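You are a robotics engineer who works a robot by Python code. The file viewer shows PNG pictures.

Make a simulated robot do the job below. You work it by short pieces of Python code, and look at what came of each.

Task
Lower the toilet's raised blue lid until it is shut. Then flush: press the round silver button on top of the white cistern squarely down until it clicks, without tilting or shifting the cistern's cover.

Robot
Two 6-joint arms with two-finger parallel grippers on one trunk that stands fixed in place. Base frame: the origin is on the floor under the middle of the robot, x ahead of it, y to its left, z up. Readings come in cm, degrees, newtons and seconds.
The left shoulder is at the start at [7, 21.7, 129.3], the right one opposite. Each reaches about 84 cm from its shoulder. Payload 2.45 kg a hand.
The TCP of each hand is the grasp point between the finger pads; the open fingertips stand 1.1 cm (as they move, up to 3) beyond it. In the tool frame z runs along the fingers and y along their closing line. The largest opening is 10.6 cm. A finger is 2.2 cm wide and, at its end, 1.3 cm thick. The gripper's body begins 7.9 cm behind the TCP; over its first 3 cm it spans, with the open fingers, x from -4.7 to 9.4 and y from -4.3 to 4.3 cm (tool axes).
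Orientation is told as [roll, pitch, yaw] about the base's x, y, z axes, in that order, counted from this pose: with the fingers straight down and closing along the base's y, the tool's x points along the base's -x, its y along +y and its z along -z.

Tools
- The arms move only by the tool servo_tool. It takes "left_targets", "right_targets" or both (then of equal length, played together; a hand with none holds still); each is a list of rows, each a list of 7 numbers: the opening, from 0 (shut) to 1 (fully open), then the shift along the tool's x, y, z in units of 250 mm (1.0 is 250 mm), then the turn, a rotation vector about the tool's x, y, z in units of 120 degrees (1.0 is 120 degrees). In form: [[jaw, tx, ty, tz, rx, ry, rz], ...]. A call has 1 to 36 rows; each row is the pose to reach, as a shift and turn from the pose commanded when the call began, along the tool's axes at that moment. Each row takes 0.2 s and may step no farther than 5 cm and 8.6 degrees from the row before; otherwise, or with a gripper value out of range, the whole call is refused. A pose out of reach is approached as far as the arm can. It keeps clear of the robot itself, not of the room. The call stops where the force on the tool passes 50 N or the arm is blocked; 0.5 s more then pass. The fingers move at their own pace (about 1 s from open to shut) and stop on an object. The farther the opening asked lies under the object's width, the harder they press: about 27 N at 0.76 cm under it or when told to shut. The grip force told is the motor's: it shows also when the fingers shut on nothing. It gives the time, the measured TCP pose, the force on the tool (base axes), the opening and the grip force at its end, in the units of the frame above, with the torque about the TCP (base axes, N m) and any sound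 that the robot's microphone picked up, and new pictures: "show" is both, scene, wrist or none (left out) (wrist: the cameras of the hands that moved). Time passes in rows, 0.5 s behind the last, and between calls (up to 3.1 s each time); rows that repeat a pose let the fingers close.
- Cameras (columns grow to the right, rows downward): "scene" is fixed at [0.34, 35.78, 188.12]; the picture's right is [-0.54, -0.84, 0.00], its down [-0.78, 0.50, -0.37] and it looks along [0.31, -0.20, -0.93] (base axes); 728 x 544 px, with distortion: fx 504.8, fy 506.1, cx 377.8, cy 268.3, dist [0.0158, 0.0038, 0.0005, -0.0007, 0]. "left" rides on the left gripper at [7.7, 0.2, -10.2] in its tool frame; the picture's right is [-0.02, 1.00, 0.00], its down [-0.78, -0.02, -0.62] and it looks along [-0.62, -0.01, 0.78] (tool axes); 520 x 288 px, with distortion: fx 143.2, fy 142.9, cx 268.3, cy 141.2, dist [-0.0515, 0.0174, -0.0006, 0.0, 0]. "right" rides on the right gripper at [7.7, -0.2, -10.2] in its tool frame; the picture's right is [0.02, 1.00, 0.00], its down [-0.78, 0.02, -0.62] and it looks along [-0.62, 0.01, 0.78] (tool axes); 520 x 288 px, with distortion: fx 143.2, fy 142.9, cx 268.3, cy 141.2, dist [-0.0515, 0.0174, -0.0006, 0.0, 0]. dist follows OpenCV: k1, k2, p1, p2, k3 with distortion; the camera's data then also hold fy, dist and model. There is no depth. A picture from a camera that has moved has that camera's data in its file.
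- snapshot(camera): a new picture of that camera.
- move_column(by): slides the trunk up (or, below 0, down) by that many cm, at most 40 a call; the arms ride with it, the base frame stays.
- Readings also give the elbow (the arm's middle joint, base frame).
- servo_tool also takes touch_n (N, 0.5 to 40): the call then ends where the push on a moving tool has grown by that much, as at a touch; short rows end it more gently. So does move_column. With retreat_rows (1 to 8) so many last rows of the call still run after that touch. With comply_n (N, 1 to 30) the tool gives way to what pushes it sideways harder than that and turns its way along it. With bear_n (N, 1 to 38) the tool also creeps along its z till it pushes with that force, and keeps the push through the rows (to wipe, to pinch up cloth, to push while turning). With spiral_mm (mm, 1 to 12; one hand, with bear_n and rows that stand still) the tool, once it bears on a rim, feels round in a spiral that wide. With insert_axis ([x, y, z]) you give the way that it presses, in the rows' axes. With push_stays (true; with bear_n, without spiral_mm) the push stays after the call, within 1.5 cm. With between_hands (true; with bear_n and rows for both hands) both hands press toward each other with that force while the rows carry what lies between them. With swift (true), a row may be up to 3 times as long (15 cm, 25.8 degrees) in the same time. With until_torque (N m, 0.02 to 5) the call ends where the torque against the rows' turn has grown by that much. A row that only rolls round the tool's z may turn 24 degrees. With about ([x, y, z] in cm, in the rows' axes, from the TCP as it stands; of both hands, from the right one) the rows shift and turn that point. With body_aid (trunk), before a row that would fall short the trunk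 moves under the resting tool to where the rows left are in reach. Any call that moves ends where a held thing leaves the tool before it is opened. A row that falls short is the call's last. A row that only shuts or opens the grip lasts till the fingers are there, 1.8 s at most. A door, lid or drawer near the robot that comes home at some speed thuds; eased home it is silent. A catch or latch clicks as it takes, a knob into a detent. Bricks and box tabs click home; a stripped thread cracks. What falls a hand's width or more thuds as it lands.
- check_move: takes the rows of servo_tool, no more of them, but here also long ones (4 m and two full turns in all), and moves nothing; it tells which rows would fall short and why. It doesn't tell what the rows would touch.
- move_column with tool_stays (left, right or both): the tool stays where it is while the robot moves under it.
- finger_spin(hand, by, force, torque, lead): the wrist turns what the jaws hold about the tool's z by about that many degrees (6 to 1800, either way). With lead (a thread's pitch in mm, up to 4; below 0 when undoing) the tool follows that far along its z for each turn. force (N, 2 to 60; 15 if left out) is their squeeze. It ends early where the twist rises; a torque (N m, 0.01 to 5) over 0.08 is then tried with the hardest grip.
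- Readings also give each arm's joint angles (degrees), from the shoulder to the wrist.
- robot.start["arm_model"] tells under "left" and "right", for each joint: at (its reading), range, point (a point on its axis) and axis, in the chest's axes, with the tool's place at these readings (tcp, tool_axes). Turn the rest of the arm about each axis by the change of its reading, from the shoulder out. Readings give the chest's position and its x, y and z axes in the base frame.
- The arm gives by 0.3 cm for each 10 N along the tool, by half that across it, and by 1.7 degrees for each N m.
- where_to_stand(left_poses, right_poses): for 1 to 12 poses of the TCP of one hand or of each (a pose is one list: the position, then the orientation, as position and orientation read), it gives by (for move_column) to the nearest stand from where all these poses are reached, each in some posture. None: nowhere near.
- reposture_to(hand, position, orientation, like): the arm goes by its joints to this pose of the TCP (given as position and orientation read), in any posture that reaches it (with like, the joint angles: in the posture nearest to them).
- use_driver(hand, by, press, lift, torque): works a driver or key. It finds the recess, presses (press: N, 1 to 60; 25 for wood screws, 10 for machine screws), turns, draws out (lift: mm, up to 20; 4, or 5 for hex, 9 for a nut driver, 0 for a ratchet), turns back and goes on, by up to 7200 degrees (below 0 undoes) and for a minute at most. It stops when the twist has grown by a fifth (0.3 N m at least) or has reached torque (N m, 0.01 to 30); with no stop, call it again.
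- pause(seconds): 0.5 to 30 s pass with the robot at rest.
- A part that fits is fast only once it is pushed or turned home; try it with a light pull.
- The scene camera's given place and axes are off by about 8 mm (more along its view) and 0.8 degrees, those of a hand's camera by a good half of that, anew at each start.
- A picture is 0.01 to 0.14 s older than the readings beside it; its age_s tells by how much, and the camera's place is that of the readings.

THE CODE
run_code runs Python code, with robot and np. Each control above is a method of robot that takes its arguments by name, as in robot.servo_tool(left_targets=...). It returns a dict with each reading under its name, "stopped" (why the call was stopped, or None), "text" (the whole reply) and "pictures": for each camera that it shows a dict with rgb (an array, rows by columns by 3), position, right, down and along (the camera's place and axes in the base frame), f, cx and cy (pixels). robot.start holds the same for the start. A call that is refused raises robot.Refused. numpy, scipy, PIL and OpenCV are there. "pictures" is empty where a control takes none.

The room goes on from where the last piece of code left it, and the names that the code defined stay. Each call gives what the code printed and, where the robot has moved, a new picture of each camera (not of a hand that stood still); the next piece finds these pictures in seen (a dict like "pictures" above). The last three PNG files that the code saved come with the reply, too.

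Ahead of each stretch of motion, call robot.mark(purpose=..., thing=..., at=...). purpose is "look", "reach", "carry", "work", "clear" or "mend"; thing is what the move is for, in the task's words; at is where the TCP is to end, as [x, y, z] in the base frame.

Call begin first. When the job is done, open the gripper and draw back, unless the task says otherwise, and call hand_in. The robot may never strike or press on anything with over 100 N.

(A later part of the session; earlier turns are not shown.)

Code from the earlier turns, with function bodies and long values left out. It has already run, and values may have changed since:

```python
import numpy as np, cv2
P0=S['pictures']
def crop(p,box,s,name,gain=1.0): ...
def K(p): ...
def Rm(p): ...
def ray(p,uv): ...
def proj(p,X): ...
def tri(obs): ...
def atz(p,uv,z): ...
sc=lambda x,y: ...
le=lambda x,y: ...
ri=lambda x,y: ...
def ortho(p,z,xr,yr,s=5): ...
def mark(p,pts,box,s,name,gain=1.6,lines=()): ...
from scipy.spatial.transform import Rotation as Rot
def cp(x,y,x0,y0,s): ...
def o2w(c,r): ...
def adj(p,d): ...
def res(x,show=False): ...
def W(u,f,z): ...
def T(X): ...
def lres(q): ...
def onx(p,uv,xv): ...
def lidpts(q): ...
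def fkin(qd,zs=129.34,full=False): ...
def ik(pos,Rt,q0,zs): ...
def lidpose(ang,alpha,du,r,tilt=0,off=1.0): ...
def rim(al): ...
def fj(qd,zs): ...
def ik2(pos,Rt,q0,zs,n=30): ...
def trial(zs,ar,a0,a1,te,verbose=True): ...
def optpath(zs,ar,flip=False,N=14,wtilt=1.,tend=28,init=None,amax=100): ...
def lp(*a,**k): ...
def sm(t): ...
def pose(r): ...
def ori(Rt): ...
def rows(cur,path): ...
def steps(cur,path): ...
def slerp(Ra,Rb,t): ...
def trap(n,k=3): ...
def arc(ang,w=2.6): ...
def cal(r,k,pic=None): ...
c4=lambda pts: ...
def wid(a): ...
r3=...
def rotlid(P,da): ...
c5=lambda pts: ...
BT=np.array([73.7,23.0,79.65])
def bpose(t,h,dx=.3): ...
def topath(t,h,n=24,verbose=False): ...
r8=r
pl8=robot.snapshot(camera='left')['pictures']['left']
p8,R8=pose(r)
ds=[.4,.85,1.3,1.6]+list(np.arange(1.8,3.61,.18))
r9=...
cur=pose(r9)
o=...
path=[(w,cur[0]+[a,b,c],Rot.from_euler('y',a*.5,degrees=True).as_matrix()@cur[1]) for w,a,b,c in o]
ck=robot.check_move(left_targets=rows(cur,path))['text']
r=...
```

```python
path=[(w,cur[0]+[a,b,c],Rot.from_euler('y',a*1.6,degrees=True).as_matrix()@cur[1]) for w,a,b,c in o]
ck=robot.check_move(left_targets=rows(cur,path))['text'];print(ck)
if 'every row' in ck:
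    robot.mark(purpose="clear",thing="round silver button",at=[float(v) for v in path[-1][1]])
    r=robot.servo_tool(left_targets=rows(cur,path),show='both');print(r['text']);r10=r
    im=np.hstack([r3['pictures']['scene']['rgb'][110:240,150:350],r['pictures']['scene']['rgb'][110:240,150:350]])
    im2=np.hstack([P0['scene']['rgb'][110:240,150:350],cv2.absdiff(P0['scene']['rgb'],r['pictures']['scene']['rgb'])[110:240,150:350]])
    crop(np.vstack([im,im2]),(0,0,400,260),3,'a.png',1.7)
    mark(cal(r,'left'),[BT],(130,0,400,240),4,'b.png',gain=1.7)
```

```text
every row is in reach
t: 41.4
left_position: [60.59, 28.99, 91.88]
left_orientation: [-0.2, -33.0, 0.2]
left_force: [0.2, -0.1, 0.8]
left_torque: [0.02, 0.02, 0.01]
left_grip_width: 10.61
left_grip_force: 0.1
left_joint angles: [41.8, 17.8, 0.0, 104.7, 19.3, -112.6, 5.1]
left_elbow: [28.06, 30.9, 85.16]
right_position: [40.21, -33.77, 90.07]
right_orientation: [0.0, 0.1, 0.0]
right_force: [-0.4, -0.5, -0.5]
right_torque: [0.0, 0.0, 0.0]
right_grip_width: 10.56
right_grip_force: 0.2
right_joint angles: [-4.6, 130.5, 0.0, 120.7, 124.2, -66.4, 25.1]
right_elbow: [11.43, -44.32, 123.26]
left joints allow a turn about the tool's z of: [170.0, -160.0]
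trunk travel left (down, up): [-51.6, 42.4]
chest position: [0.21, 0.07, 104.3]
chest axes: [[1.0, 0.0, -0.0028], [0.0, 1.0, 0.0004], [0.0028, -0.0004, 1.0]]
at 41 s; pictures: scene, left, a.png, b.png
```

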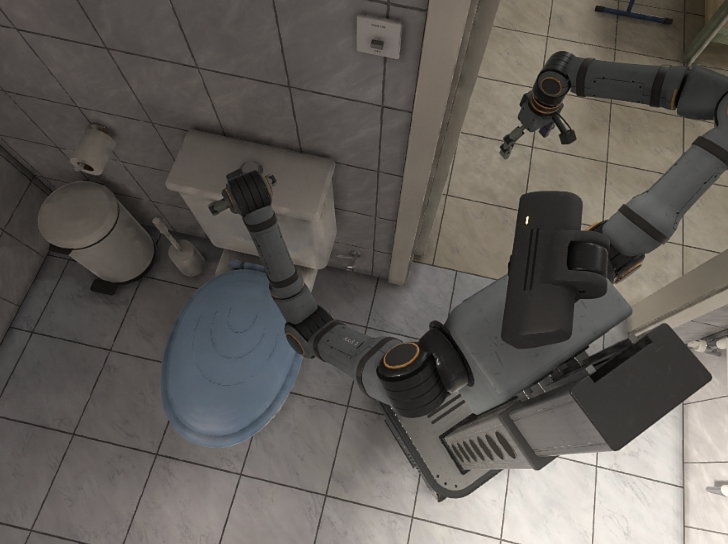

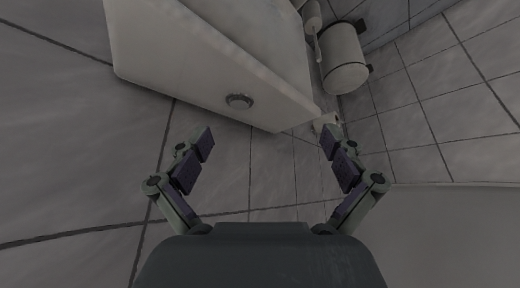

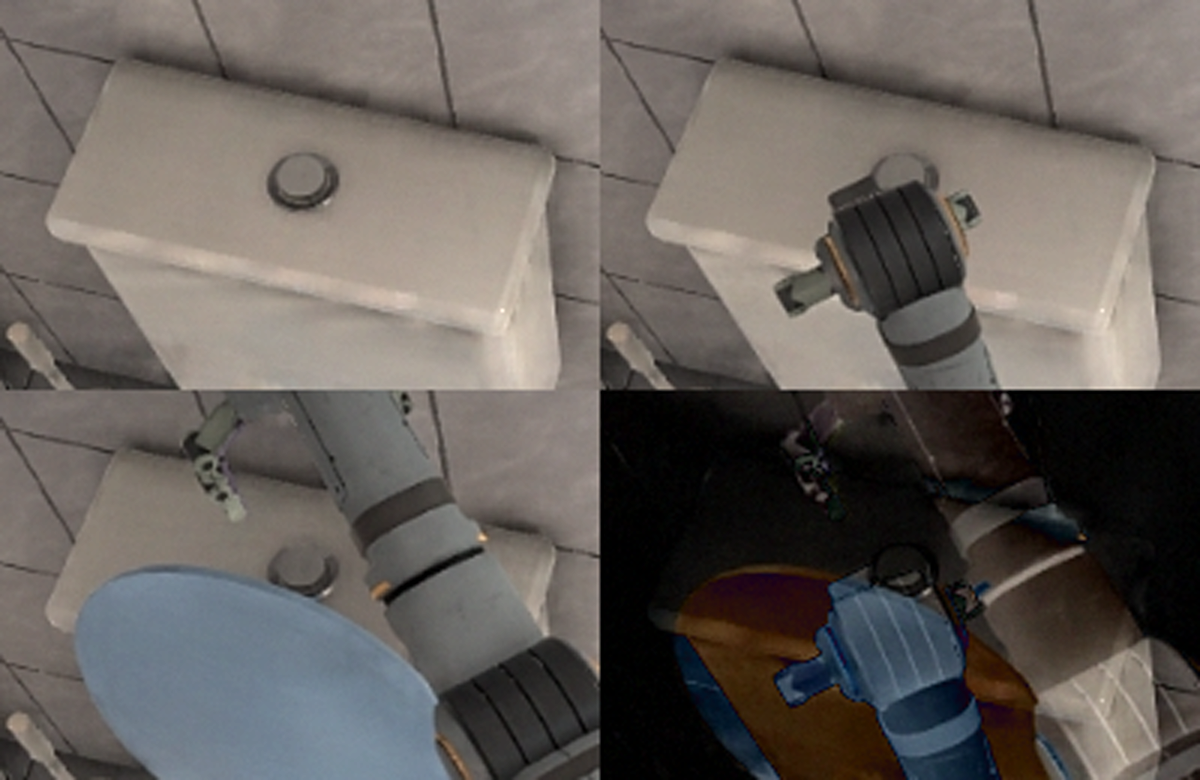

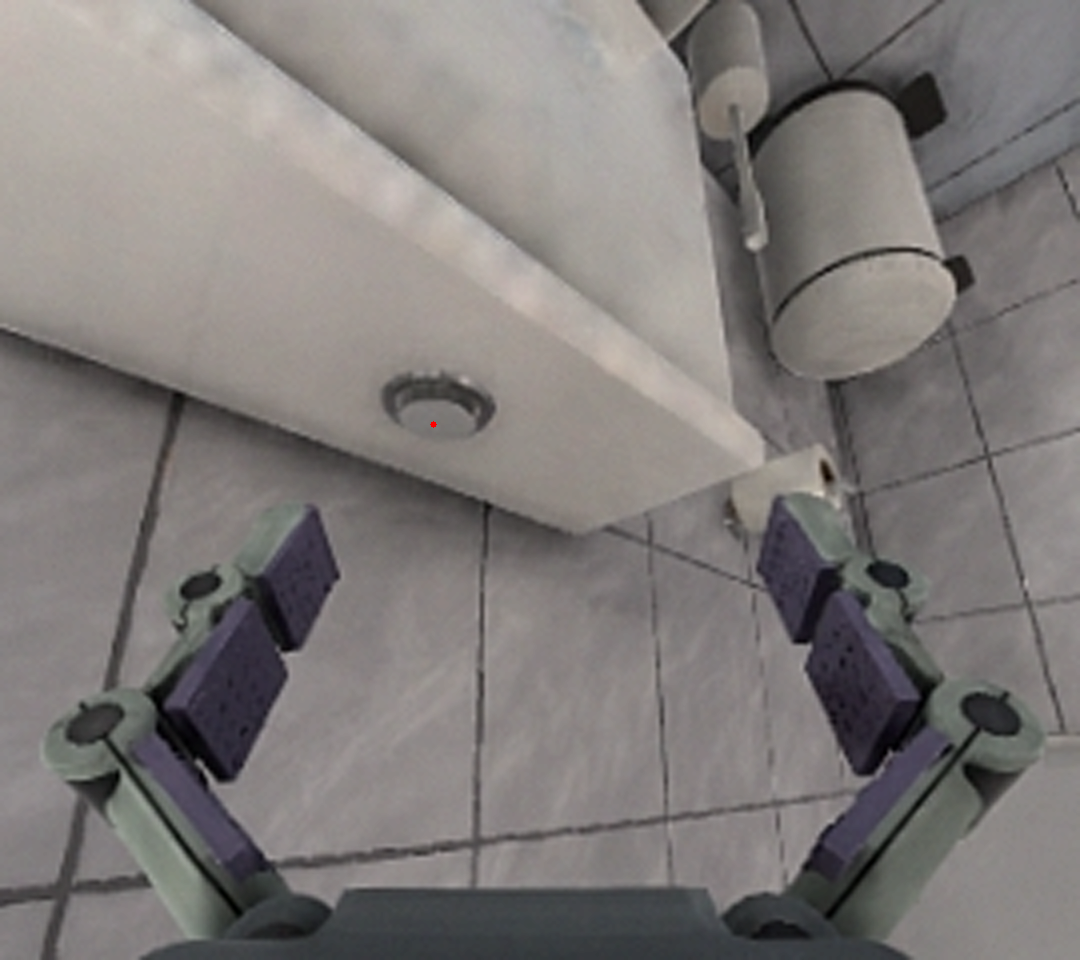

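Request:
hand_in()

```text
Handed in.
```

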